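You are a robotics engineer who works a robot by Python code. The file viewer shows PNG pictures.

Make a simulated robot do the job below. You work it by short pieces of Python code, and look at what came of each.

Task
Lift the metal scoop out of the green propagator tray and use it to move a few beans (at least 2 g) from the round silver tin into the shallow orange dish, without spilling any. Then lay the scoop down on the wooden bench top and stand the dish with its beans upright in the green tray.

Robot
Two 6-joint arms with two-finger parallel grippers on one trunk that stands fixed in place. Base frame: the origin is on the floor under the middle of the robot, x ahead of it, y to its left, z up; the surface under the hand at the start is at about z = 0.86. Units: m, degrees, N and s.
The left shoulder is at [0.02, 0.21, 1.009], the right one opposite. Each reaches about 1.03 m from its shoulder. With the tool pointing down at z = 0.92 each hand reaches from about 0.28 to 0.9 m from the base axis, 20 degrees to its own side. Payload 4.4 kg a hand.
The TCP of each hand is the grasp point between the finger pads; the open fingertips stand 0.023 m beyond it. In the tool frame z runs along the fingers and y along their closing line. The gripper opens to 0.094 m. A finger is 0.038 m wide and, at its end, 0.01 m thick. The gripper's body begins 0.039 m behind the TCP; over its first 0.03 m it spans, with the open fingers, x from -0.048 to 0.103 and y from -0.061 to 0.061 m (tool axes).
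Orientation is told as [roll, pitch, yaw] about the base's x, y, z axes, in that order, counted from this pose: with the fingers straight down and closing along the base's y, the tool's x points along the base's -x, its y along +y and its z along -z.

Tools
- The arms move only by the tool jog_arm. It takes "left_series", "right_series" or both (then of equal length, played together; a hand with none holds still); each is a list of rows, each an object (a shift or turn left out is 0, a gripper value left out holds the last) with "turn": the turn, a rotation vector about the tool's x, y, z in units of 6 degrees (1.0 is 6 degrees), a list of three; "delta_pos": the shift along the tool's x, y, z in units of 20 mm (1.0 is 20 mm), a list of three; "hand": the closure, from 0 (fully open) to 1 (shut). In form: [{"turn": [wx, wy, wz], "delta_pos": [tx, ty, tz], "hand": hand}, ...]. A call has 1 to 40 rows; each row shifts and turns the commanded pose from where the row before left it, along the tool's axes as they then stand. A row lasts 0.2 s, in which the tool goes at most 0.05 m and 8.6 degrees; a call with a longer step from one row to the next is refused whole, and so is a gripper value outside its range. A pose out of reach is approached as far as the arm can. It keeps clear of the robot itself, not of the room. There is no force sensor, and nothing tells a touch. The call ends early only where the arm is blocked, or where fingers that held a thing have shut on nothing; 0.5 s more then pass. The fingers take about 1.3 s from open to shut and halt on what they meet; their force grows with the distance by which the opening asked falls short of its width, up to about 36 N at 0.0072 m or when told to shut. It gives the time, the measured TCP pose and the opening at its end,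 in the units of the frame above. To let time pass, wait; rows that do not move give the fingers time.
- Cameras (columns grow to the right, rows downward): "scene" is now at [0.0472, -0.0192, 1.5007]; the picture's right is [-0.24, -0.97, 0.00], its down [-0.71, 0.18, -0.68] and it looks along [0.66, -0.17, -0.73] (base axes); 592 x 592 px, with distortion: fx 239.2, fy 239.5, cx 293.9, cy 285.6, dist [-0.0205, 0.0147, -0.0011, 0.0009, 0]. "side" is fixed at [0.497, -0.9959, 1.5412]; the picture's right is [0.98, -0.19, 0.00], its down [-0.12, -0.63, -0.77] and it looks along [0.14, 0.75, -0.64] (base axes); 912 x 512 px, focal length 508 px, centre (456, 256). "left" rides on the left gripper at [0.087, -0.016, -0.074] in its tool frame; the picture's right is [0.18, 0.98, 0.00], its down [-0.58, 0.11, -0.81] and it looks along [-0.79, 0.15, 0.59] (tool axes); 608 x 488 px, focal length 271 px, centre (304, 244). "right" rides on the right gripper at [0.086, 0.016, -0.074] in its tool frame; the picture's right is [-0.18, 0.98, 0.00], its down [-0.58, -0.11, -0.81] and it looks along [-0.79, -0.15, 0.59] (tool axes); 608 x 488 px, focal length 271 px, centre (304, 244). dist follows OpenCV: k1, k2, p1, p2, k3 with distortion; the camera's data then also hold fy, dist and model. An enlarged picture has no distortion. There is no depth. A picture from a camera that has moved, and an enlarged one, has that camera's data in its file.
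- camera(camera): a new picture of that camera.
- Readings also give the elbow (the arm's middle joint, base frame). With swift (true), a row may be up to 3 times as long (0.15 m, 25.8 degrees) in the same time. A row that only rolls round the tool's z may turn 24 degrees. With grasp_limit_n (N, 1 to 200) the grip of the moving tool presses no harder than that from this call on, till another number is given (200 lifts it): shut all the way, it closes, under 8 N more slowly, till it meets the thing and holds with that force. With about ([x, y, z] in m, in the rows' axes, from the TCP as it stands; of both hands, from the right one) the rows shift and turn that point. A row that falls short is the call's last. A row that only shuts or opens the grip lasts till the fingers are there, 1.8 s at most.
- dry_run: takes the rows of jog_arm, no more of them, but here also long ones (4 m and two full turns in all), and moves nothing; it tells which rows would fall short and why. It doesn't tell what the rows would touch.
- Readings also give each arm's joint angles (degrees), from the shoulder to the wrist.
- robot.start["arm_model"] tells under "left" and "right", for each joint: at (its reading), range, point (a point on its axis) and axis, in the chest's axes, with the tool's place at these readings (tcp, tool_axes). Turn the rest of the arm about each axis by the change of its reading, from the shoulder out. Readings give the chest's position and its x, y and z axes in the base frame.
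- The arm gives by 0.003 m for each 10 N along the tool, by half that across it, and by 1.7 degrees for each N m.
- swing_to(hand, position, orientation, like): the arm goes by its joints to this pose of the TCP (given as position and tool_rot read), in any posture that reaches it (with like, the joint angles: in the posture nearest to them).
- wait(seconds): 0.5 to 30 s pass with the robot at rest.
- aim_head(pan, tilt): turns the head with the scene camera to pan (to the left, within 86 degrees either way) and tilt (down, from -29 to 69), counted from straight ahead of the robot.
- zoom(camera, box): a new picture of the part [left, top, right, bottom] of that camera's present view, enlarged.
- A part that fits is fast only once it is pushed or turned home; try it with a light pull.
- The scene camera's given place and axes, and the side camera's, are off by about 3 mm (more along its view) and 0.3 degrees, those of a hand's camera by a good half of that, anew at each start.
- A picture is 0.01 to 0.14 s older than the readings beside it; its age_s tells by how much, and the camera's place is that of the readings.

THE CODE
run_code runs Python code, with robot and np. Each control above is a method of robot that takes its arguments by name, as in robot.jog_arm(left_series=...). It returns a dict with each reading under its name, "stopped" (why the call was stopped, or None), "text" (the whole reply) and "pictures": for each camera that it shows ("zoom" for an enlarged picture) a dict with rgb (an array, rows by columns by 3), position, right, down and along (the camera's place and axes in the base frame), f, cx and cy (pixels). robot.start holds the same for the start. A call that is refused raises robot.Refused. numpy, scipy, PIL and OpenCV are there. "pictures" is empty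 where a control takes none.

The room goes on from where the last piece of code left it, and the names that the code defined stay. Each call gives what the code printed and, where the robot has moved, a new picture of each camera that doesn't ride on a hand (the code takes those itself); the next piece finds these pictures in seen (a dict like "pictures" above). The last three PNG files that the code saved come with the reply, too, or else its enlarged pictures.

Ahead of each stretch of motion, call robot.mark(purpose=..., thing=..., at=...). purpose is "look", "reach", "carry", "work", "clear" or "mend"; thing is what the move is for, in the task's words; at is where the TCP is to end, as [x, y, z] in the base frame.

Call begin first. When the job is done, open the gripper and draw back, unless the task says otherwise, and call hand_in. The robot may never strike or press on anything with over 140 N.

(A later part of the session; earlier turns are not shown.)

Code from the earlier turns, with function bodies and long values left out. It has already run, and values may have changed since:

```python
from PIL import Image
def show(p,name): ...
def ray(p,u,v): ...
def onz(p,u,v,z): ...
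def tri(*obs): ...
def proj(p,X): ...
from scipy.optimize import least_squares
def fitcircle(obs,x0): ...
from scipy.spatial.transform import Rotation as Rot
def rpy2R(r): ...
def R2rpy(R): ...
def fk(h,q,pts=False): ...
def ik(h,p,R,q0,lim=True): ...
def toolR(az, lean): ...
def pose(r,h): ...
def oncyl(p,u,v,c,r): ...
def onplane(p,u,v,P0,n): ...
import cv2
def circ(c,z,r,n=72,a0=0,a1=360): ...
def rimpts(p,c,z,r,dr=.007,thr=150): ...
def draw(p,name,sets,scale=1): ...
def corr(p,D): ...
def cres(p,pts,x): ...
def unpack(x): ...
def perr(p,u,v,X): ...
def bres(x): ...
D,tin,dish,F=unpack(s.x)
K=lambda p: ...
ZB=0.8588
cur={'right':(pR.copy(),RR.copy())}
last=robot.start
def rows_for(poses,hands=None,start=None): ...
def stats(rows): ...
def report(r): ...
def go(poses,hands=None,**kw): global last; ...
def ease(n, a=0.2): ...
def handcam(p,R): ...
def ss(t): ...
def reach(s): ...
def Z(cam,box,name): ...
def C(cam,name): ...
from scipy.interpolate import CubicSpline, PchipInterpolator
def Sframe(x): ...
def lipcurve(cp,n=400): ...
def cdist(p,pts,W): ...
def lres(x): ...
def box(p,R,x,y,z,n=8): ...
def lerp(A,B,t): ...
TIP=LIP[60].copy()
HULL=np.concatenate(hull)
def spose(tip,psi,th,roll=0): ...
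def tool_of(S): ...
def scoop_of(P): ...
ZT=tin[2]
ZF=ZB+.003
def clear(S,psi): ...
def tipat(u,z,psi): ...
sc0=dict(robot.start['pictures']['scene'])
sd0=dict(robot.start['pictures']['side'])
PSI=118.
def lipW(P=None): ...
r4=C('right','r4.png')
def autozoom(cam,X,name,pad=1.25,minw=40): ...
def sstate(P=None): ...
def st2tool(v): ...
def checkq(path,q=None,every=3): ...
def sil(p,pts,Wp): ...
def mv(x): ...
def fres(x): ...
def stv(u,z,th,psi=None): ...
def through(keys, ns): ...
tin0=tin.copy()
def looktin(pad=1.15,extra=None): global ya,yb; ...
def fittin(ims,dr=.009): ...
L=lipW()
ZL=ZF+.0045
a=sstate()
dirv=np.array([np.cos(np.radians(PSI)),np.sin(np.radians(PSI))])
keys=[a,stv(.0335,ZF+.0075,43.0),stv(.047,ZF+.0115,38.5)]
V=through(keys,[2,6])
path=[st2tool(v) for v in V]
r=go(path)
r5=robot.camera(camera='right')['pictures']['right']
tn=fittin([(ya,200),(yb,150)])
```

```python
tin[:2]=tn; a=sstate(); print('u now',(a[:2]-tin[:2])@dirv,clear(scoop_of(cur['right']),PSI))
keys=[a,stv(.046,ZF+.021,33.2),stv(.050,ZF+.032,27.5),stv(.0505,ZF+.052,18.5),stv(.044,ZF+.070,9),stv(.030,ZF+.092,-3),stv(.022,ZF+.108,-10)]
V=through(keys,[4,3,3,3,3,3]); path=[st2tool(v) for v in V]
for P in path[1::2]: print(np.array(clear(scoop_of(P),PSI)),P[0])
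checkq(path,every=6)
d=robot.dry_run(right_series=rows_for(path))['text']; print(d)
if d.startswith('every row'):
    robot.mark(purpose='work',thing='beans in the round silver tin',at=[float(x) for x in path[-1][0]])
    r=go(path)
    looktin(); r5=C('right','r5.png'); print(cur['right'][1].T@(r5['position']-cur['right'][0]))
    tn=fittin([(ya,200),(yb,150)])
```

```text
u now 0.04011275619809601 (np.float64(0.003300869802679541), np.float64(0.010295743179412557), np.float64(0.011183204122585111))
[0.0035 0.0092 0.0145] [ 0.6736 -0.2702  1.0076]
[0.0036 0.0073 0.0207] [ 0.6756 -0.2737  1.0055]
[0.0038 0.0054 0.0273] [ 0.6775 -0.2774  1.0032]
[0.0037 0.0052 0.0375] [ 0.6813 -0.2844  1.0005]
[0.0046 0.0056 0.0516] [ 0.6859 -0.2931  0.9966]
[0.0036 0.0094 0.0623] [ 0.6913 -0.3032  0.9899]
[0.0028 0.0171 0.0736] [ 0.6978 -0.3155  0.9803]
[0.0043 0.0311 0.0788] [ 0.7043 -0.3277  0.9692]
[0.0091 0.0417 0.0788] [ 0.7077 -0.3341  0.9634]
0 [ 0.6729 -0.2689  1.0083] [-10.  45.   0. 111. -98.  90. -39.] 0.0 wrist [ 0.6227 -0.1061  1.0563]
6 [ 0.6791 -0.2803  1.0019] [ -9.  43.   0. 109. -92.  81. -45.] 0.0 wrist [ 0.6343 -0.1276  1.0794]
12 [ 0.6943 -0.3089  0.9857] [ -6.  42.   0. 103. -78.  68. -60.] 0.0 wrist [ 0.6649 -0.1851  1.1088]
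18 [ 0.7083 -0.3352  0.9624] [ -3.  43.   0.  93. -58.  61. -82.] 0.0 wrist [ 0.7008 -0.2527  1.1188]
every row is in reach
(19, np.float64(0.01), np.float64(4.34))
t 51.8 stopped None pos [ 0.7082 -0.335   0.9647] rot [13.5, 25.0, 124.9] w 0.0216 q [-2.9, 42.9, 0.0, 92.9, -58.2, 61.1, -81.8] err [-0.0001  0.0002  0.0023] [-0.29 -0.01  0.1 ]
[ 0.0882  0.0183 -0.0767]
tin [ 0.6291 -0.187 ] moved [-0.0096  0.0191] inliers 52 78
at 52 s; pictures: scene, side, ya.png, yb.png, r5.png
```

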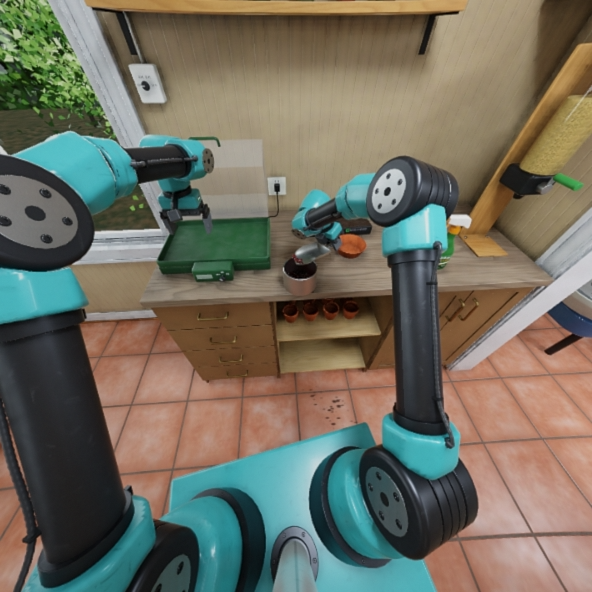

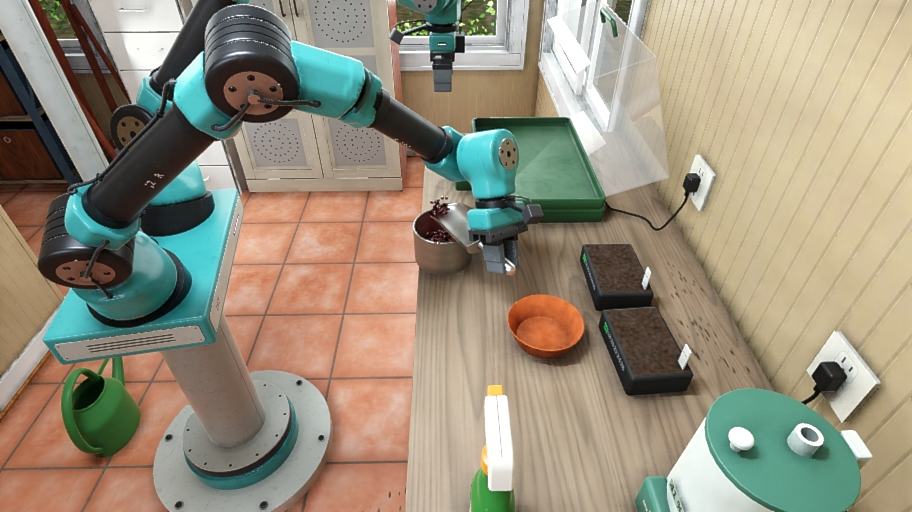

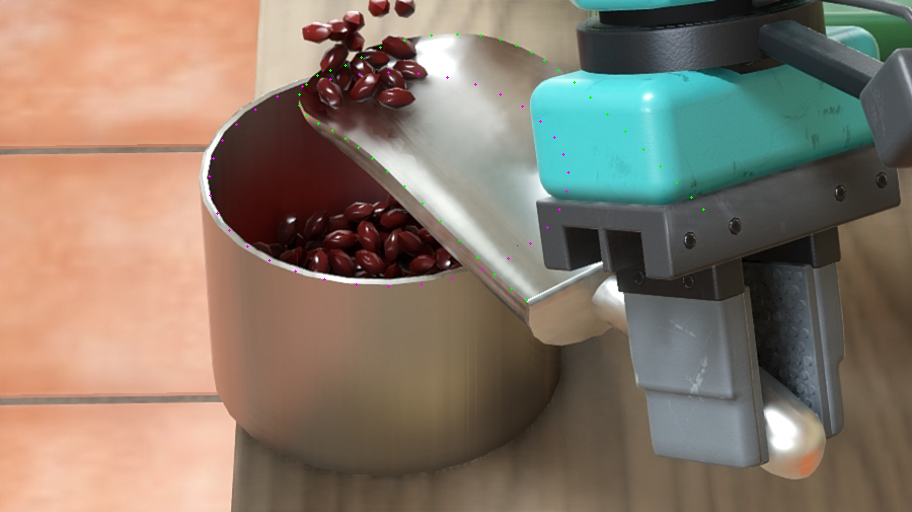

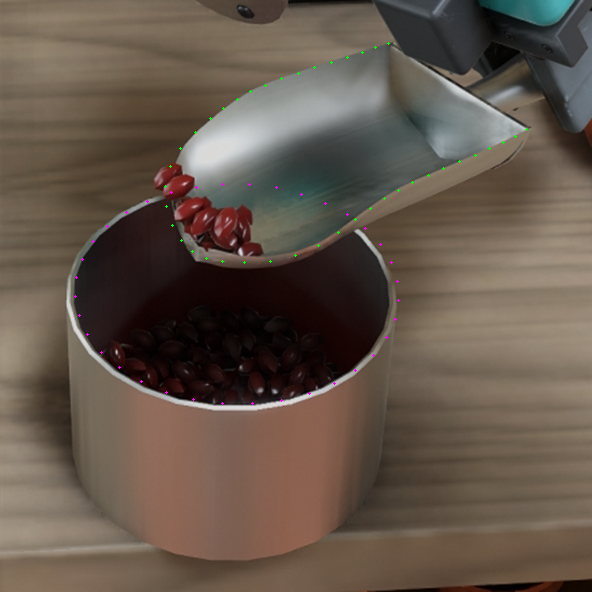

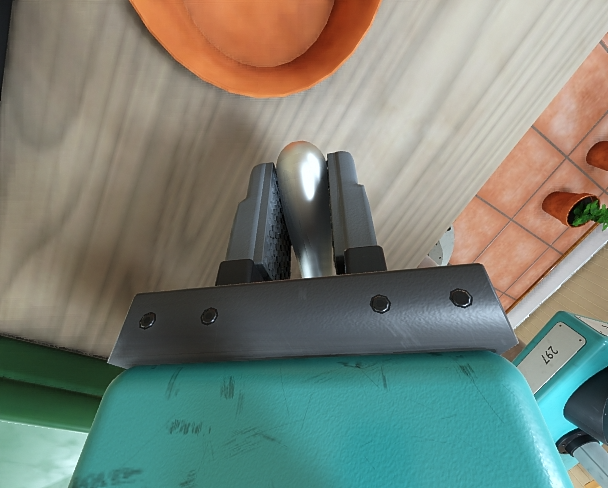

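```python
tin[:2]=tn
yc=Z('side',[395,175,495,231],'yc.png'); yd=Z('scene',[280,238,325,283],'yd.png'); ye=Z('side',[330,150,630,420],'ye.png')
```

```text
at 52 s; pictures: yc.png, yd.png, ye.png
```

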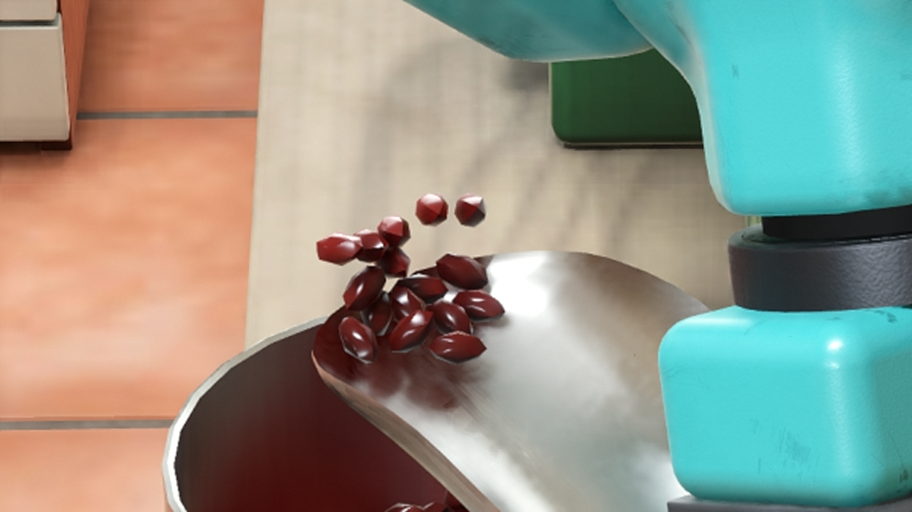

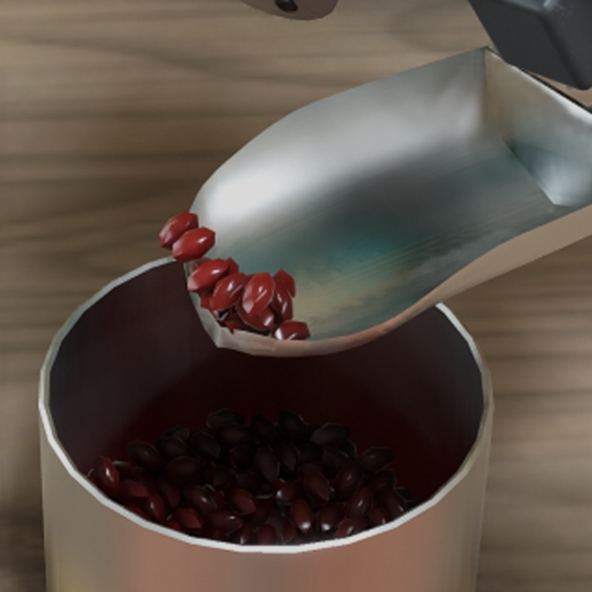

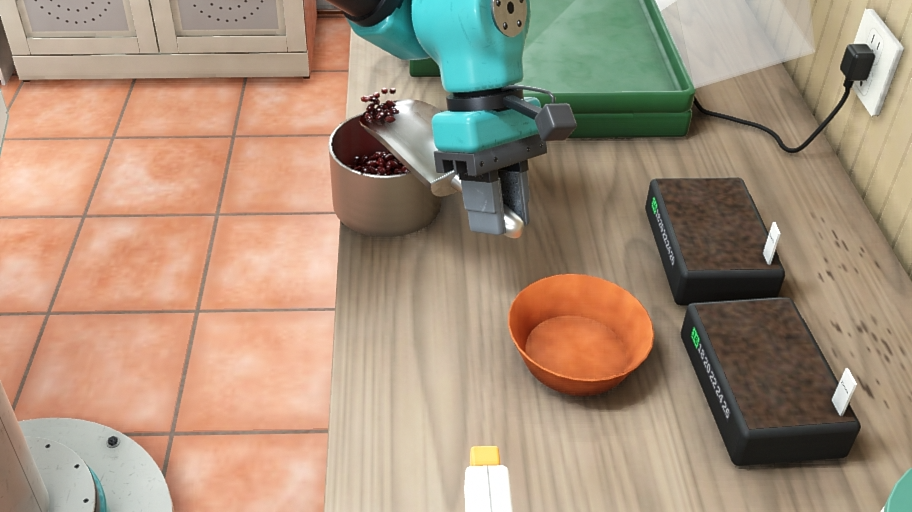

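```python
S_=scoop_of(cur['right'])
for a_,b_ in [((432,208),(193,244)),((471,209),(179,229)),((339,248),(258,293)),((394,230),(208,274)),((371,243),(228,291)),((357,338),(292,332)),((457,347),(285,285))]:
    X,e=tri((K(yc),*a_),(K(yd),*b_)); print(X,S_[1].T@(X-S_[0]),np.round(e,4),np.linalg.norm(X[:2]-tin[:2]))
print('bean length',np.hypot(44,22)*0.78/yd['f'],'width',31*.98/yc['f'], 'len side',53*.98/yc['f'])
```

```text
[ 0.6316 -0.1678  0.99  ] [ 0.1309 -0.0114 -0.0056] [0.0001 0.0001] 0.019313387236137167
[ 0.6404 -0.1665  0.9879] [ 0.1276 -0.0198 -0.0071] [0.0001 0.0001] 0.023432317978260717
[ 0.6098 -0.1789  0.9899] [ 0.1314  0.0131 -0.0058] [0. 0.] 0.020941528618979004
[ 0.6231 -0.1696  0.9868] [ 0.1327 -0.0031 -0.0092] [0.0001 0.0001] 0.018367669385568698
[ 0.6172 -0.173   0.986 ] [ 0.1323  0.0037 -0.01  ] [0.0004 0.0004] 0.01831253966247261
[ 0.6117 -0.1886  0.9732] [ 0.1191  0.0159 -0.0206] [0.0001 0.0001] 0.017481263802180364
[ 0.6325 -0.1925  0.9706] [ 0.1057 -0.0006 -0.0208] [0. 0.] 0.00644498772662747
bean length 0.012199836733402135 width 0.0065547596444291015 len side 0.011206524553378786
at 52 s; pictures: none, as the robot has not moved
```

```python
a=sstate(); b=stv(.012,1.004,-30)
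V=np.array([a+(b-a)*t for t in ease(7,.3)]); path=[st2tool(v) for v in V]
for P in path[::2]: print(np.array(clear(scoop_of(P),PSI)),P[0])
d=robot.dry_run(right_series=rows_for(path))['text']; print(d)
if d.startswith('every row'):
    robot.mark(purpose='work',thing='beans in the metal scoop',at=[float(x) for x in path[-1][0]])
    r=go(path)
    yc=autozoom('side',lipW(),'yc.png',1.7); yd=autozoom('scene',lipW(),'yd.png',1.5)
```

```text
[0.0111 0.0455 0.0785] [ 0.7084 -0.3353  0.9609]
[-0.049   0.0534  0.0752] [ 0.7083 -0.3352  0.9501]
[-0.0463  0.0642  0.0723] [ 0.7067 -0.3319  0.9383]
[-0.0453  0.0704  0.0713] [ 0.7053 -0.3292  0.933 ]
every row is in reach
(7, np.float64(0.0063), np.float64(4.08))
t 54.0 stopped None pos [ 0.7046 -0.3311  0.9356] rot [11.0, 5.0, 124.5] w 0.0216 q [-0.8, 46.0, 0.0, 83.2, -34.1, 63.1, -103.0] err [-0.0007 -0.0019  0.0026] [-0.09 -0.09  0.37]
at 55 s; pictures: scene, side, yc.png, yd.png
```

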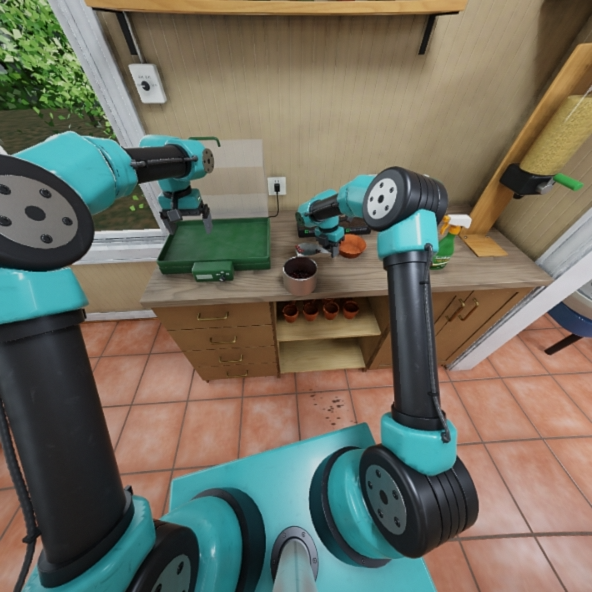

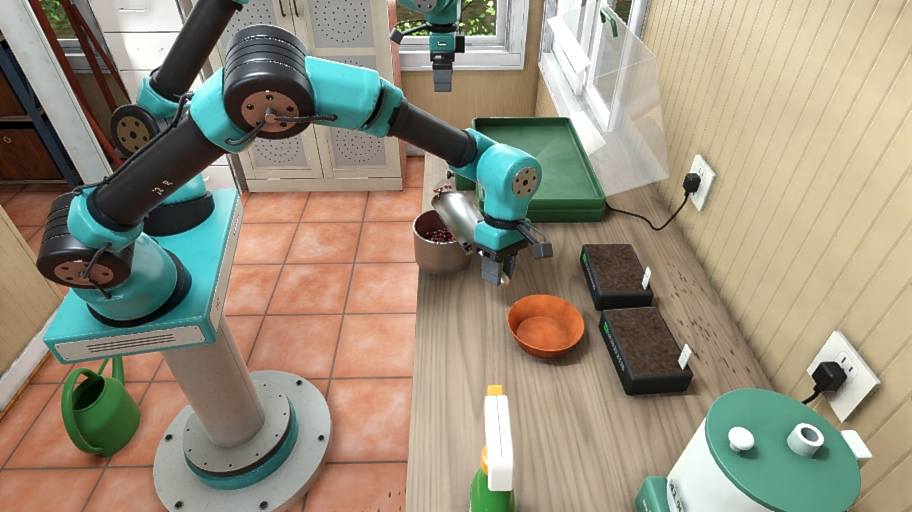

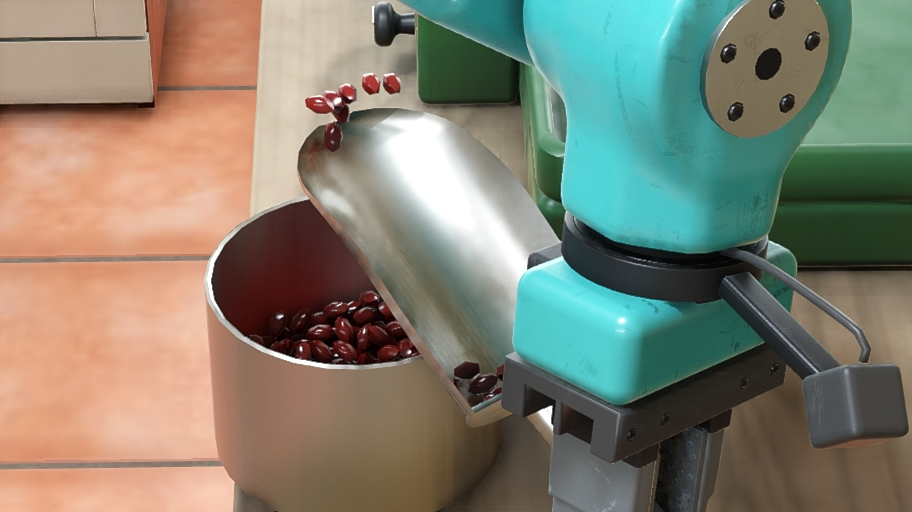

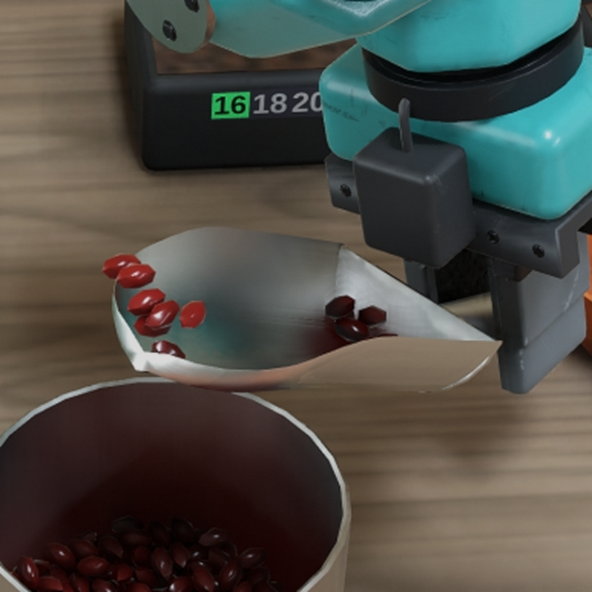

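```python
S_=scoop_of(cur['right'])
for a_,b_ in [((371,83),(136,275)),((392,83),(121,266)),((319,103),(193,314)),((347,93),(146,301)),((330,100),(163,315)),((341,112),(152,325)),((333,136),(168,352))]:
    X,e=tri((K(yc),*a_),(K(yd),*b_)); print(X,S_[1].T@(X-S_[0]),np.round(e,4))
yc2=autozoom('side',lipW()[40:81],'yc.png',2.2); yd2=autozoom('scene',lipW()[40:81],'yd.png',1.5,minw=26)
```

```text
[ 0.6372 -0.18    1.0225] [ 0.1317 -0.0104 -0.0052] [0.0001 0.0001]
[ 0.6456 -0.1776  1.02  ] [ 0.1288 -0.019  -0.0065] [0.0002 0.0002]
[ 0.6153 -0.1911  1.0231] [ 0.1323  0.0141 -0.005 ] [0.0003 0.0003]
[ 0.6278 -0.1806  1.0198] [ 0.1336 -0.0019 -0.0095] [0.0001 0.0001]
[ 0.6208 -0.1839  1.0195] [ 0.1339  0.0059 -0.01  ] [0. 0.]
[ 0.6252 -0.1819  1.0125] [ 0.13    0.001  -0.0158] [0.0002 0.0002]
[ 0.6213 -0.1859  1.0047] [ 0.1247  0.0063 -0.0218] [0.0001 0.0001]
at 55 s; pictures: yc.png, yd.png
```

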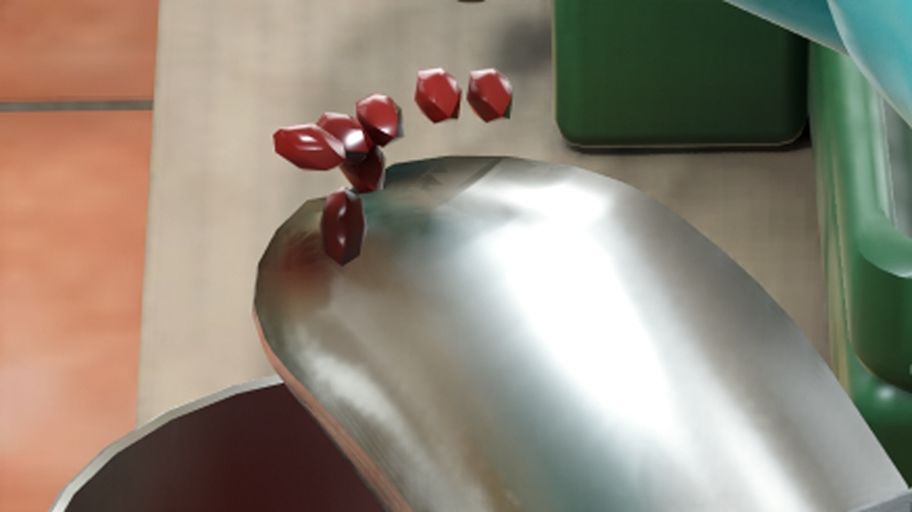

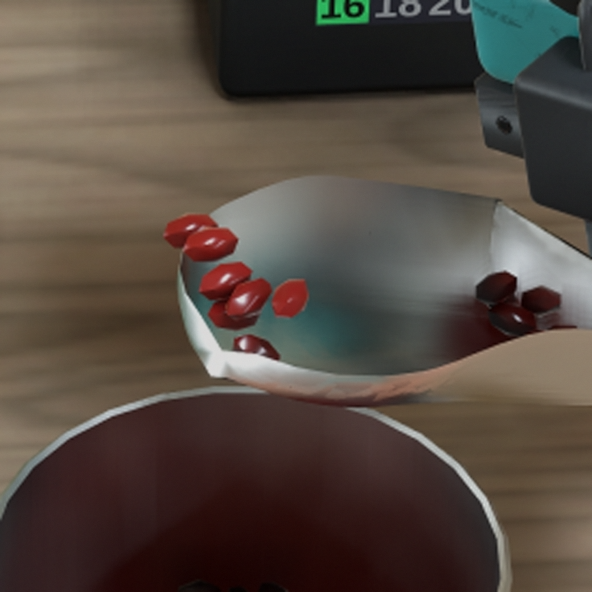

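```python
def dst(u,z,th,psi,roll=0,lat=0):
    c_,s_=np.cos(np.radians(psi)),np.sin(np.radians(psi)); return np.array([dish[0]+u*c_-lat*s_,dish[1]+u*s_+lat*c_,z,psi,th,roll])
def housing(q):
    _,_,J,Ax=fk('right',q,True); cap=J[5]+.11*Ax[5]; return J[5],cap
for psi in [85,100,115]:
    q=np.array(last['right_joint angles'])
    for v in [dst(0,.945,0,psi),dst(0,.90,22,psi),dst(-.005,.878,48,psi),dst(-.005,.885,62,psi)]:
        P=st2tool(v); q,e=ik('right',*P,q,lim=False); print(psi,v[4],P[0],q.round(0),round(e,1),*housing(q),'cam',P[0]+P[1]@[.118,.016,-.08])
    for sg in (1,-1):
        q2=q.copy()
        for ro in (30,60,85,110):
            P=st2tool(dst(0,.905,40,psi,sg*ro)); q2,e=ik('right',*P,q2,lim=False)
            if ro>60: print('   roll',sg*ro,q2.round(0),round(e,1),*housing(q2))
print('appliance top',tri((K(sc0),426,183),(K(sd0),782,458)),'base',onz(K(sc0),408,232,ZB))
```

```text
85 0.0 [ 0.7463 -0.6235  0.9702] [ 16.  60.   0.  44. -57.  82. -89.] 0.0 [ 0.7872 -0.5243  1.111 ] [ 0.7819 -0.4338  1.0487] cam [ 0.7533 -0.6739  1.1043]
85 22.0 [ 0.7483 -0.6006  0.9929] [ 14.  58.   0.  57. -79.  86. -72.] 0.0 [ 0.7932 -0.4563  1.0851] [ 0.754  -0.3926  1.0044] cam [ 0.76   -0.5974  1.1358]
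85 48.0 [ 0.7528 -0.5486  1.0328] [ 11.  59.   0.  64. -99. 101. -60.] 0.0 [ 0.7999 -0.379   1.0509] [ 0.7388 -0.3527  0.9633] cam [ 0.77   -0.4834  1.1594]
85 62.0 [ 0.7564 -0.5082  1.0607] [  10.   60.    0.   65. -109.  111.  -59.] 0.0 [ 0.8034 -0.3393  1.0364] [ 0.7382 -0.3339  0.948 ] cam [ 0.776  -0.4144  1.1675]
   roll 85 [  22.   83.    0.   20. -135.  131. -157.] 88.8 [ 0.8285 -0.4701  0.9388] [ 0.7839 -0.506   0.8449]
   roll 110 [  27.   86.    0.   15. -164.  128. -192.] 87.4 [ 0.8008 -0.515   0.8844] [ 0.7472 -0.59    0.8243]
   roll -85 [  29.   42.    0.   98. -171.   74.   27.] 0.0 [ 0.5972 -0.4577  0.9944] [ 0.5334 -0.5375  0.9536]
   roll -110 [  34.   47.    0.   90. -192.   84.   49.] 0.0 [ 0.5885 -0.5041  0.9385] [ 0.5427 -0.6023  0.9196]
100 0.0 [ 0.7947 -0.6212  0.9702] [  15.   67.    0.   29.  -58.   78. -107.] 0.0 [ 0.8085 -0.5149  1.111 ] [ 0.814  -0.4275  1.0444] cam [ 0.8146 -0.6681  1.1043]
100 22.0 [ 0.7907 -0.5986  0.9929] [ 14.  58.   0.  57. -85.  75. -78.] 0.0 [ 0.7967 -0.4476  1.0851] [ 0.7537 -0.3937  0.9994] cam [ 0.8012 -0.5925  1.1358]
100 48.0 [ 0.7817 -0.5472  1.0328] [  12.   56.    0.   70. -108.   89.  -60.] 0.0 [ 0.7832 -0.3711  1.0509] [ 0.7162 -0.3617  0.9643] cam [ 0.7814 -0.4798  1.1594]
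100 62.0 [ 0.7746 -0.5072  1.0607] [  10.   56.    0.   73. -118.  101.  -55.] 0.0 [ 0.7763 -0.3319  1.0364] [ 0.7059 -0.3429  0.9526] cam [ 0.7693 -0.4116  1.1675]
   roll 85 [  19.   84.    0.   20. -134.  120. -150.] 87.2 [ 0.84   -0.4332  0.9434] [ 0.798  -0.4688  0.8482]
   roll 110 [  24.   86.    0.   16. -158.  120. -179.] 94.8 [ 0.8169 -0.4756  0.8895] [ 0.767  -0.5455  0.8209]
   roll -85 [  31.   43.    0.   89. -189.   62.   37.] 0.0 [ 0.6078 -0.4997  0.9944] [ 0.561  -0.5968  0.9726]
   roll -110 [  35.   50.    0.   78. -208.   74.   62.] 0.0 [ 0.6114 -0.5467  0.9384] [ 0.5809 -0.6523  0.9426]
115 0.0 [ 0.8409 -0.6065  0.9702] [  14.   72.    0.   20.  -57.   71. -122.] 7.3 [ 0.8177 -0.4973  1.1091] [ 0.8287 -0.4099  1.0432] cam [ 0.8722 -0.6467  1.1043]
115 22.0 [ 0.8312 -0.5857  0.9929] [ 14.  58.   0.  58. -90.  63. -84.] 0.0 [ 0.7979 -0.4383  1.0851] [ 0.7511 -0.3934  0.9963] cam [ 0.8397 -0.5771  1.1358]
115 48.0 [ 0.8091 -0.5384  1.0328] [  13.   54.    0.   74. -118.   78.  -58.] 0.0 [ 0.7651 -0.3679  1.0509] [ 0.695  -0.3771  0.9666] cam [ 0.7914 -0.4734  1.1594]
115 62.0 [ 0.792  -0.5016  1.0607] [  12.   53.    0.   80. -128.   90.  -51.] 0.0 [ 0.7483 -0.3318  1.0364] [ 0.6769 -0.3615  0.9581] cam [ 0.7621 -0.4106  1.1675]
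   roll 85 [  17.   84.    0.   19. -134.  109. -144.] 79.1 [ 0.8489 -0.3989  0.9473] [ 0.809  -0.4363  0.8519]
   roll 110 [  22.   87.    0.   16. -155.  111. -168.] 94.6 [ 0.83   -0.4375  0.8952] [ 0.7835 -0.5052  0.822 ]
   roll -85 [  32.   46.    0.   76. -210.   52.   55.] 0.0 [ 0.6289 -0.5375  0.9944] [ 0.6027 -0.6438  1.0046]
   roll -110 [  35.   54.    0.   64. -223.   68.   79.] 0.0 [ 0.6446 -0.582   0.9384] [ 0.6277 -0.6855  0.9717]
appliance top (array([ 0.8723, -0.7976,  1.0591]), [0.0041242090922420935, 0.004124209092242119]) base [ 0.8248 -0.7598  0.8588]
at 55 s; pictures: none, as the robot has not moved
```

```python
PP=90.
a=sstate(); b=dst(-.003,.925,6,PP)
def carry(t):
    v=a+(b-a)*t; v[:2]=a[:2]+(b[:2]-a[:2])*ss(t/.88); v[3]=a[3]+(b[3]-a[3])*ss(t/.88)
    v[4]=a[4]+(b[4]-a[4])*ss(t)
    ztcp=PchipInterpolator([-.1,0,.4,.7,1,1.1],[cur['right'][0][2]]*2+[.975,.975]+[st2tool(b)[0][2]]*2)(t)
    v[2]+=ztcp-st2tool(v)[0][2]; return v
V=np.array([carry(t) for t in np.linspace(0,1,25)[1:]]); path=[st2tool(v) for v in V]
def dist_cyl(X,c,r,zt):
    dr=np.clip(np.hypot(*(X[:,:2]-c[:2]).T)-r,0,None); dz=np.clip(X[:,2]-zt,0,None); return np.hypot(dr,dz).min()
for v,P in list(zip(V,path))[::2]:
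    S=scoop_of(P); X=np.r_[S[0]+HULL@S[1].T,box(*P,(-.019,.03),(-.022,.022),(-.02,.036))]
    print(v.round(3),round(dist_cyl(X,tin,.06,ZT),4),round(dist_cyl(X,dish,.066,.9),4))
checkq(path,every=8)
d=robot.dry_run(right_series=rows_for(path))['text']; print(d)
ok=min(min(dist_cyl(scoop_of(P)[0]+HULL@scoop_of(P)[1].T,tin,.06,ZT),dist_cyl(box(*P,(-.019,.03),(-.022,.022),(-.02,.036)),dish,.066,.9)) for P in path)>.008
if d.startswith('every row') and ok:
    robot.mark(purpose='carry',thing='beans to the shallow orange dish',at=[float(x) for x in path[-1][0]])
    r=go(path)
    X=np.r_[lipW(),circ(dish,.88,.065)]
    yc=autozoom('side',X,'yc.png',1.3); yd=autozoom('scene',X,'yd.png',1.2)
```

```text
[  0.624  -0.178   1.005 117.818 -29.818   0.   ] 0.0163 0.0214
[  0.631  -0.191   1.009 116.466 -28.453   0.   ] 0.0292 0.0099
[  0.643  -0.214   1.014 114.035 -25.964   0.   ] 0.0485 0.0167
[  0.659  -0.244   1.015 110.811 -22.599   0.   ] 0.0669 0.0246
[  0.677  -0.28    1.01  107.08  -18.609   0.   ] 0.0835 0.031
[  0.697  -0.317   0.996 103.126 -14.245   0.   ] 0.1037 0.0309
[ 0.716 -0.354  0.982 99.234 -9.755  0.   ] 0.1342 0.0432
[ 0.734 -0.388  0.967 95.691 -5.391  0.   ] 0.1666 0.0498
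[ 0.748 -0.415  0.954 92.781 -1.401  0.   ] 0.1947 0.0457
[ 0.758 -0.434  0.942 90.79   1.964  0.   ] 0.2144 0.0369
[ 0.762 -0.441  0.932 90.003  4.453  0.   ] 0.2223 0.0281
[ 0.762 -0.441  0.926 90.     5.818  0.   ] 0.2222 0.0226
0 [ 0.7058 -0.3314  0.9343] [  -1.   46.    0.   83.  -34.   63. -103.] 0.0 wrist [ 0.7254 -0.2998  1.1073]
8 [ 0.732  -0.4555  0.9745] [  6.  47.   0.  72. -43.  69. -98.] 0.0 wrist [ 0.7474 -0.3963  1.1406]
16 [ 0.7578 -0.6011  0.975 ] [ 14.  57.   0.  50. -57.  77. -92.] 0.0 wrist [ 0.785  -0.5008  1.1183]
23 [ 0.7625 -0.6235  0.9695] [ 16.  61.   0.  46. -64.  79. -88.] 0.0 wrist [ 0.7946 -0.507   1.0988]
every row is in reach
(24, np.float64(0.0219), np.float64(2.99))
t 59.7 stopped None pos [ 0.7622 -0.6237  0.9701] rot [15.7, 40.5, 98.1] w 0.0216 q [15.6, 60.5, 0.0, 46.3, -64.4, 78.9, -88.4] err [-0.0003 -0.0002  0.0006] [ 0.13 -0.04  0.09]
at 60 s; pictures: scene, side, yc.png, yd.png
```

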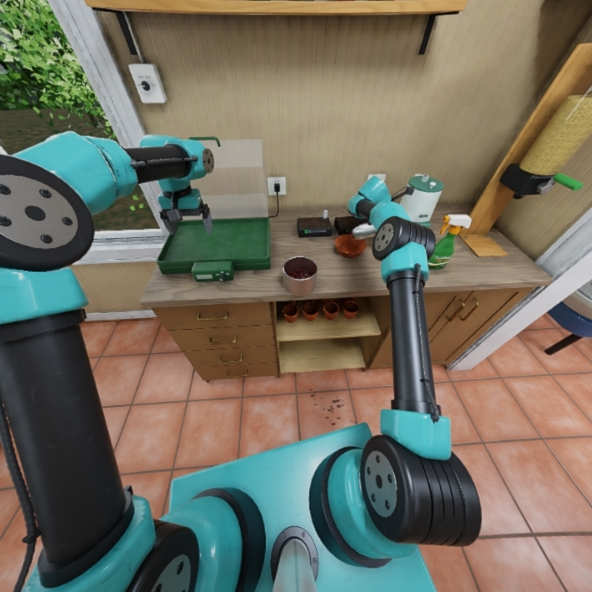

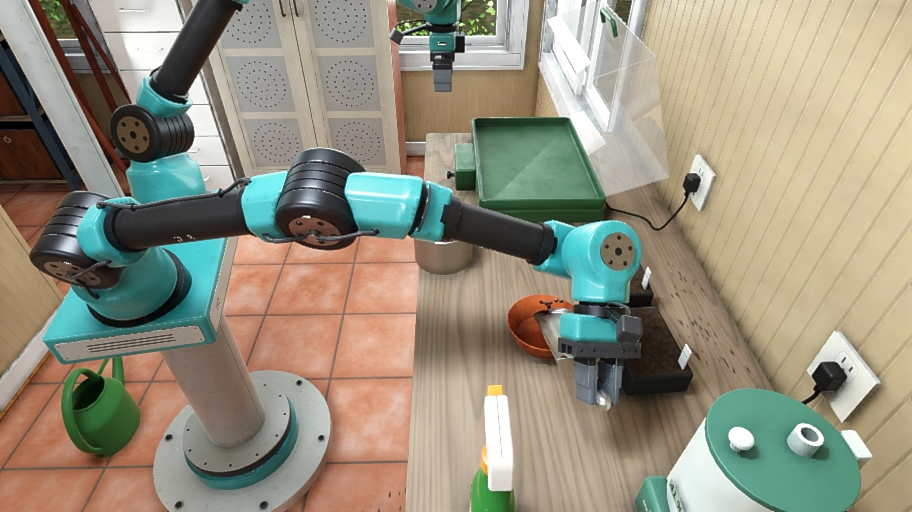

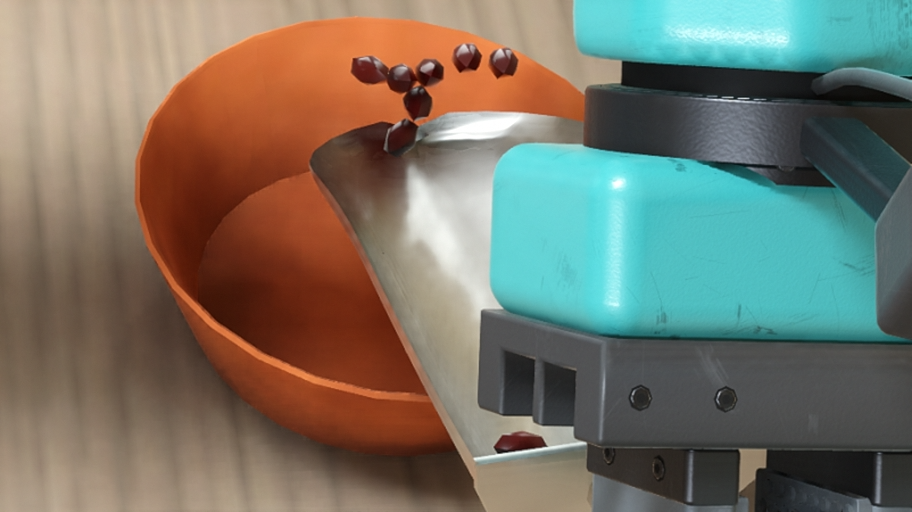

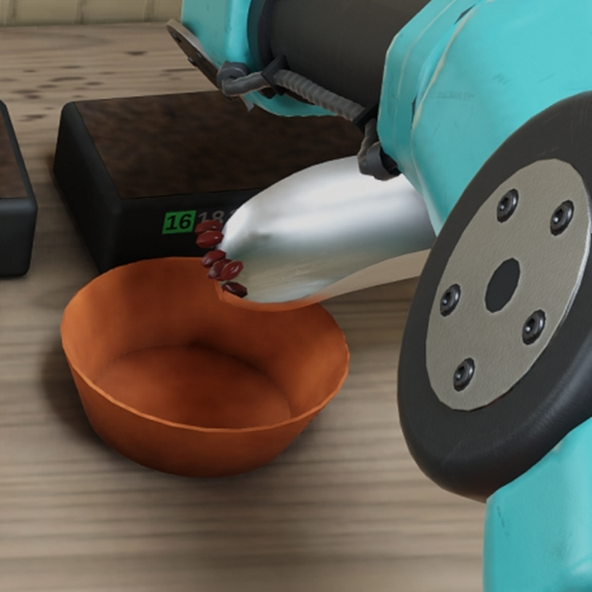

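```python
keys=[sstate(),dst(-.003,.900,17,PP),dst(-.004,.887,27,PP),dst(-.010,.880,50,PP)]
V=through(keys,[4,5,9]); path=[st2tool(v) for v in V]
drim=circ(dish,dish[2],dish[3],120)
def drimclear(P):
    S=scoop_of(P); X=S[0]+HULL@S[1].T; return np.linalg.norm(X[:,None]-drim[None],axis=2).min()
print([round(drimclear(P),4) for P in path]); q=checkq(path,every=9); print(housing(q))
d=robot.dry_run(right_series=rows_for(path))['text']; print(d)
if d.startswith('every row') and min(drimclear(P) for P in path)>.005:
    robot.mark(purpose='work',thing='beans into the shallow orange dish',at=[float(x) for x in path[-1][0]])
    r=go(path+[path[-1]]*2)
    X=np.r_[lipW(),circ(dish,.87,.065)]
    yc=autozoom('side',X,'yc.png',1.3); yd=autozoom('scene',X,'yd.png',1.2)
```

```text
[np.float64(0.0244), np.float64(0.0201), np.float64(0.0156), np.float64(0.0129), np.float64(0.0117), np.float64(0.0108), np.float64(0.0102), np.float64(0.0101), np.float64(0.0107), np.float64(0.0121), np.float64(0.0138), np.float64(0.0157), np.float64(0.0177), np.float64(0.0196), np.float64(0.0211), np.float64(0.0224), np.float64(0.0232), np.float64(0.0235)]
0 [ 0.7625 -0.6224  0.9703] [ 16.  60.   0.  47. -66.  79. -87.] 0.0 wrist [ 0.7946 -0.5031  1.097 ]
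9 [ 0.7625 -0.592   0.9992] [ 13.  58.   0.  60. -88.  85. -69.] 0.0 wrist [ 0.7946 -0.4335  1.0712]
17 [ 0.7625 -0.5485  1.0384] [  12.   58.    0.   66. -104.   98.  -60.] 0.0 wrist [ 0.7946 -0.3749  1.0505]
(array([ 0.7946, -0.3749,  1.0505]), array([ 0.7309, -0.357 ,  0.9626]))
every row is in reach
(20, np.float64(0.0098), np.float64(3.64))
t 63.9 stopped None pos [ 0.7616 -0.5473  1.0419] rot [60.1, 82.1, 140.0] w 0.0216 q [11.4, 57.7, 0.0, 66.2, -103.6, 98.0, -60.2] err [-0.0009  0.0012  0.0035] [ 0.02 -0.08  0.13]
at 64 s; pictures: scene, side, yc.png, yd.png
```

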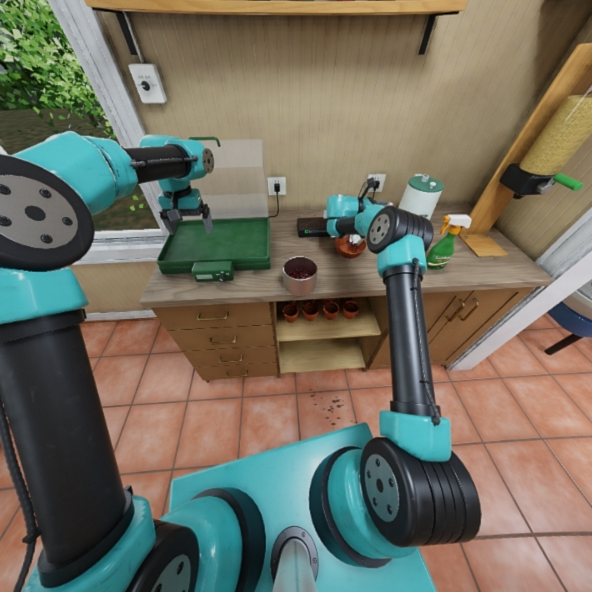

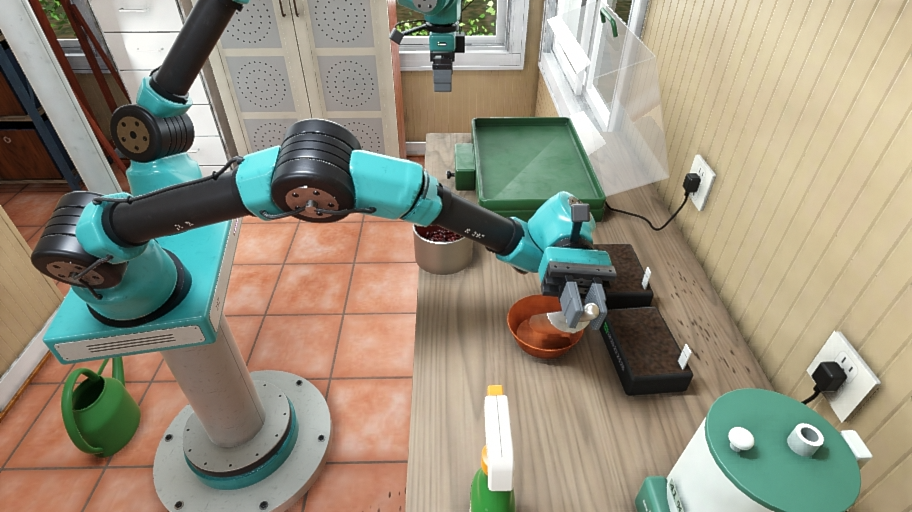

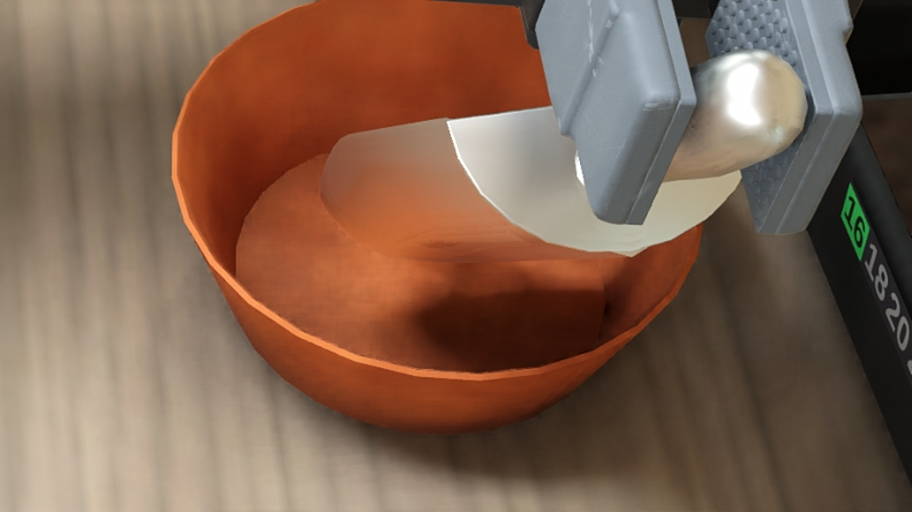

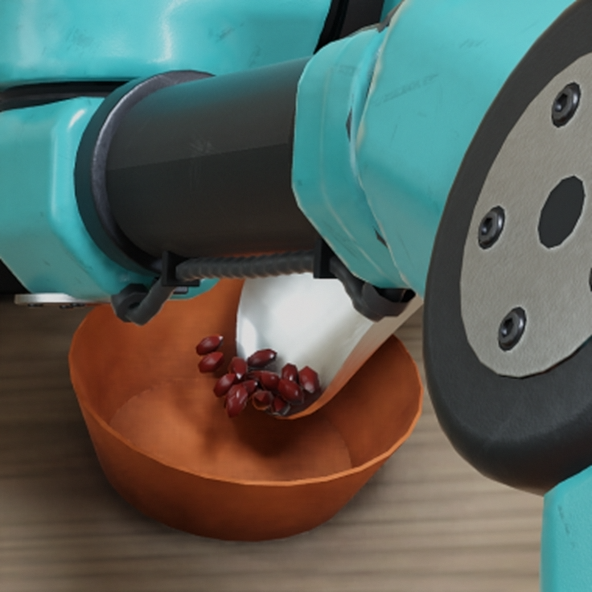

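```python
PO=np.array([.115,.028,-.003])
def pourstate(z,psi,th,ro,off=(0,0),pt=PO):
    Rs=Rot.from_euler('xyz',[ro,th,psi],degrees=True).as_matrix(); return np.r_[np.array([dish[0]+off[0],dish[1]+off[1],z])+Rs@(TIP-pt),psi,th,ro]
def armpts(q):
    T,R,J,Ax=fk('right',q,True); out=[]
    def cyl(a,b,r):
        d=(b-a)/np.linalg.norm(b-a); u=np.cross(d,[.1,.2,1]); u/=np.linalg.norm(u); w=np.cross(d,u); an=np.linspace(0,2*np.pi,16,endpoint=False)
        for t in np.linspace(0,1,8): out.append(a+(b-a)*t+r*(np.outer(np.cos(an),u)+np.outer(np.sin(an),w)))
    cyl(J[5]-.045*Ax[5],J[5]+.04*Ax[5],.046); cyl(J[5]+.04*Ax[5],J[5]+.11*Ax[5],.042); cyl(J[5]+.075*Ax[5],J[4],.045); cyl(J[5],T-.095*R[:,2],.04)
    out.append(box(T,R,(-.026,.026),(-.05,.05),(-.095,-.039))); out.append(box(T,R,(.08,.12),(0,.032),(-.1,-.065),3)); out.append(box(T,R,(-.048,-.02),(-.018,.018),(-.085,-.048),3))
    return np.concatenate(out)
for psi in [45,55,65]:
  for th in [35,45]:
    q=np.array(last['right_joint angles'])
    for f in np.linspace(.1,1,10):
        P=st2tool(pourstate(.895,90+(psi-90)*f,50+(th-50)*f,-125*f)); q,e=ik('right',*P,q,lim=False)
        if f>.75:
            A_=armpts(q); print(psi,th,round(-125*f),q.round(0),round(e,1),'low',A_[A_[:,2].argmin()],'tin',round(dist_cyl(A_,tin,.06,ZT),3),'dish',round(dist_cyl(A_,dish,.066,.9),3),'spray',round(dist_cyl(A_,np.array([.6,-.73]),.06,1.09),3),'rim',round(drimclear(P),4))
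```

```text
45 35 -100 [  21.   46.    0.  103. -148.  102.   28.] 0.0 low [ 0.5597 -0.4234  0.8758] tin 0.072 dish 0.056 spray 0.15 rim 0.0273
45 35 -112 [  23.   48.    0.  104. -154.  111.   35.] 0.0 low [ 0.5479 -0.4324  0.8515] tin 0.069 dish 0.048 spray 0.148 rim 0.0258
45 35 -125 [  25.   50.    0.  103. -159.  120.   41.] 0.0 low [ 0.542  -0.4425  0.8254] tin 0.074 dish 0.04 spray 0.148 rim 0.0246
45 45 -100 [  21.   46.    0.  102. -152.  104.   20.] 0.0 low [ 0.5695 -0.4199  0.8795] tin 0.066 dish 0.062 spray 0.162 rim 0.0261
45 45 -112 [  23.   48.    0.  102. -159.  110.   25.] 0.0 low [ 0.558  -0.4331  0.8597] tin 0.062 dish 0.055 spray 0.16 rim 0.0279
45 45 -125 [  25.   49.    0.  102. -166.  117.   29.] 0.0 low [ 0.5518 -0.4484  0.8392] tin 0.072 dish 0.048 spray 0.158 rim 0.0285
55 35 -100 [  24.   46.    0.  102. -157.   96.   30.] 0.0 low [ 0.5561 -0.4516  0.8779] tin 0.089 dish 0.056 spray 0.135 rim 0.0273
55 35 -112 [  26.   47.    0.  102. -163.  104.   38.] 0.0 low [ 0.5453 -0.4657  0.8541] tin 0.093 dish 0.048 spray 0.13 rim 0.0258
55 35 -125 [  28.   50.    0.  101. -169.  113.   44.] 0.0 low [ 0.5406 -0.4802  0.8286] tin 0.104 dish 0.04 spray 0.127 rim 0.0246
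55 45 -100 [  23.   46.    0.  101. -160.   98.   22.] 0.0 low [ 0.5644 -0.4472  0.8823] tin 0.081 dish 0.062 spray 0.148 rim 0.0261
55 45 -112 [  25.   47.    0.  101. -168.  104.   28.] 0.0 low [ 0.5541 -0.4655  0.8633] tin 0.088 dish 0.055 spray 0.143 rim 0.0279
55 45 -125 [  27.   49.    0.   99. -176.  111.   33.] 0.0 low [ 0.5494 -0.4854  0.8439] tin 0.103 dish 0.048 spray 0.139 rim 0.0284
65 35 -100 [  26.   45.    0.  100. -165.   90.   32.] 0.0 low [ 0.5555 -0.4809  0.8812] tin 0.109 dish 0.056 spray 0.107 rim 0.0273
65 35 -112 [  28.   47.    0.   99. -172.   97.   41.] 0.0 low [ 0.5466 -0.5002  0.8584] tin 0.121 dish 0.048 spray 0.097 rim 0.0258
65 35 -125 [  30.   50.    0.   97. -179.  105.   48.] 0.0 low [ 0.544  -0.5188  0.8337] tin 0.135 dish 0.04 spray 0.087 rim 0.0246
65 45 -100 [  25.   45.    0.   99. -168.   92.   25.] 0.0 low [ 0.5624 -0.4758  0.8862] tin 0.099 dish 0.062 spray 0.126 rim 0.0261
65 45 -112 [  27.   47.    0.   98. -177.   98.   32.] 0.0 low [ 0.5542 -0.4992  0.8685] tin 0.115 dish 0.055 spray 0.114 rim 0.0279
65 45 -125 [  30.   49.    0.   96. -185.  104.   39.] 0.0 low [ 0.5521 -0.5233  0.8504] tin 0.134 dish 0.047 spray 0.101 rim 0.0284
at 64 s; pictures: none, as the robot has not moved
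```

```python
S_=scoop_of(cur['right']); p0=S_[0]+S_[1]@PO; print(p0,dish)
def pourpath(k0,k1,n,a=.25):
    out=[]
    for t in ease(n,a):
        k=np.array(k0)+(np.array(k1)-np.array(k0))*t; t2=ss(t/.7); off=np.array(k0[4:])+(np.array(k1[4:])-np.array(k0[4:]))*t2
        out.append(st2tool(pourstate(k[0],k[1],k[2],k[3],off)))
    return out
def audit(path,every=3):
    q=np.array(last['right_joint angles']); ok=True
    for i,P in enumerate(path):
        q,e=ik('right',*P,q); A_=armpts(q); S=scoop_of(P); X=S[0]+HULL@S[1].T
        vals=[A_[:,2].min()-ZB,dist_cyl(A_,tin,.06,ZT),dist_cyl(A_,dish,.066,.9),dist_cyl(A_,np.array([.6,-.73]),.06,1.09),drimclear(P),X[:,2].min()-ZB]
        if e>.5 or min(vals[:4])<.015 or vals[4]<.005: ok=False
        if i%every==0 or i==len(path)-1: print(i,q.round(0),round(e,1),np.round(vals,3))
    d=robot.dry_run(right_series=rows_for(path))['text']; print(d,stats(rows_for(path))); return ok and d.startswith('every row')
k0=[p0[2],90,50,0,p0[0]-dish[0],p0[1]-dish[1]]; k1=[.892,50,48,-90,.003,0]
path=pourpath(k0,k1,16)
if audit(path):
    robot.mark(purpose='work',thing='beans into the shallow orange dish',at=[float(x) for x in path[-1][0]])
    r=go(path+[path[-1]]*2)
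    X=np.r_[lipW(),circ(dish,.87,.065)]
    yc=autozoom('side',X,'yc.png',1.3); yd=autozoom('scene',X,'yd.png',1.2)
```

```text
[ 0.7339 -0.4409  0.9069] [ 0.7619 -0.4385  0.8986  0.0646]
0 [  12.   58.    0.   67. -104.   98.  -59.] 0.0 [0.079 0.107 0.039 0.197 0.024 0.021]
3 [  12.   54.    0.   74. -106.   94.  -47.] 0.0 [0.086 0.095 0.046 0.189 0.027 0.023]
6 [  12.   50.    0.   83. -113.   91.  -29.] 0.0 [0.083 0.084 0.054 0.184 0.02  0.027]
9 [  14.   48.    0.   91. -124.   93.  -10.] 0.0 [0.068 0.085 0.064 0.182 0.015 0.029]
12 [  16.   47.    0.   98. -135.  100.    6.] 0.0 [0.043 0.074 0.064 0.181 0.018 0.03 ]
15 [  17.   47.    0.   99. -139.  104.   11.] 0.0 [0.031 0.065 0.064 0.181 0.02  0.03 ]
every row is in reach (16, np.float64(0.009), np.float64(5.48))
(18, np.float64(0.009), np.float64(5.48))
t 67.7 stopped None pos [ 0.7028 -0.5075  1.0389] rot [-115.0, 42.8, -0.7] w 0.0216 q [16.9, 47.3, 0.0, 99.7, -139.1, 104.1, 10.6] err [-0.0011  0.0005  0.0016] [-0.14  0.18  0.08]
at 68 s; pictures: scene, side, yc.png, yd.png
```

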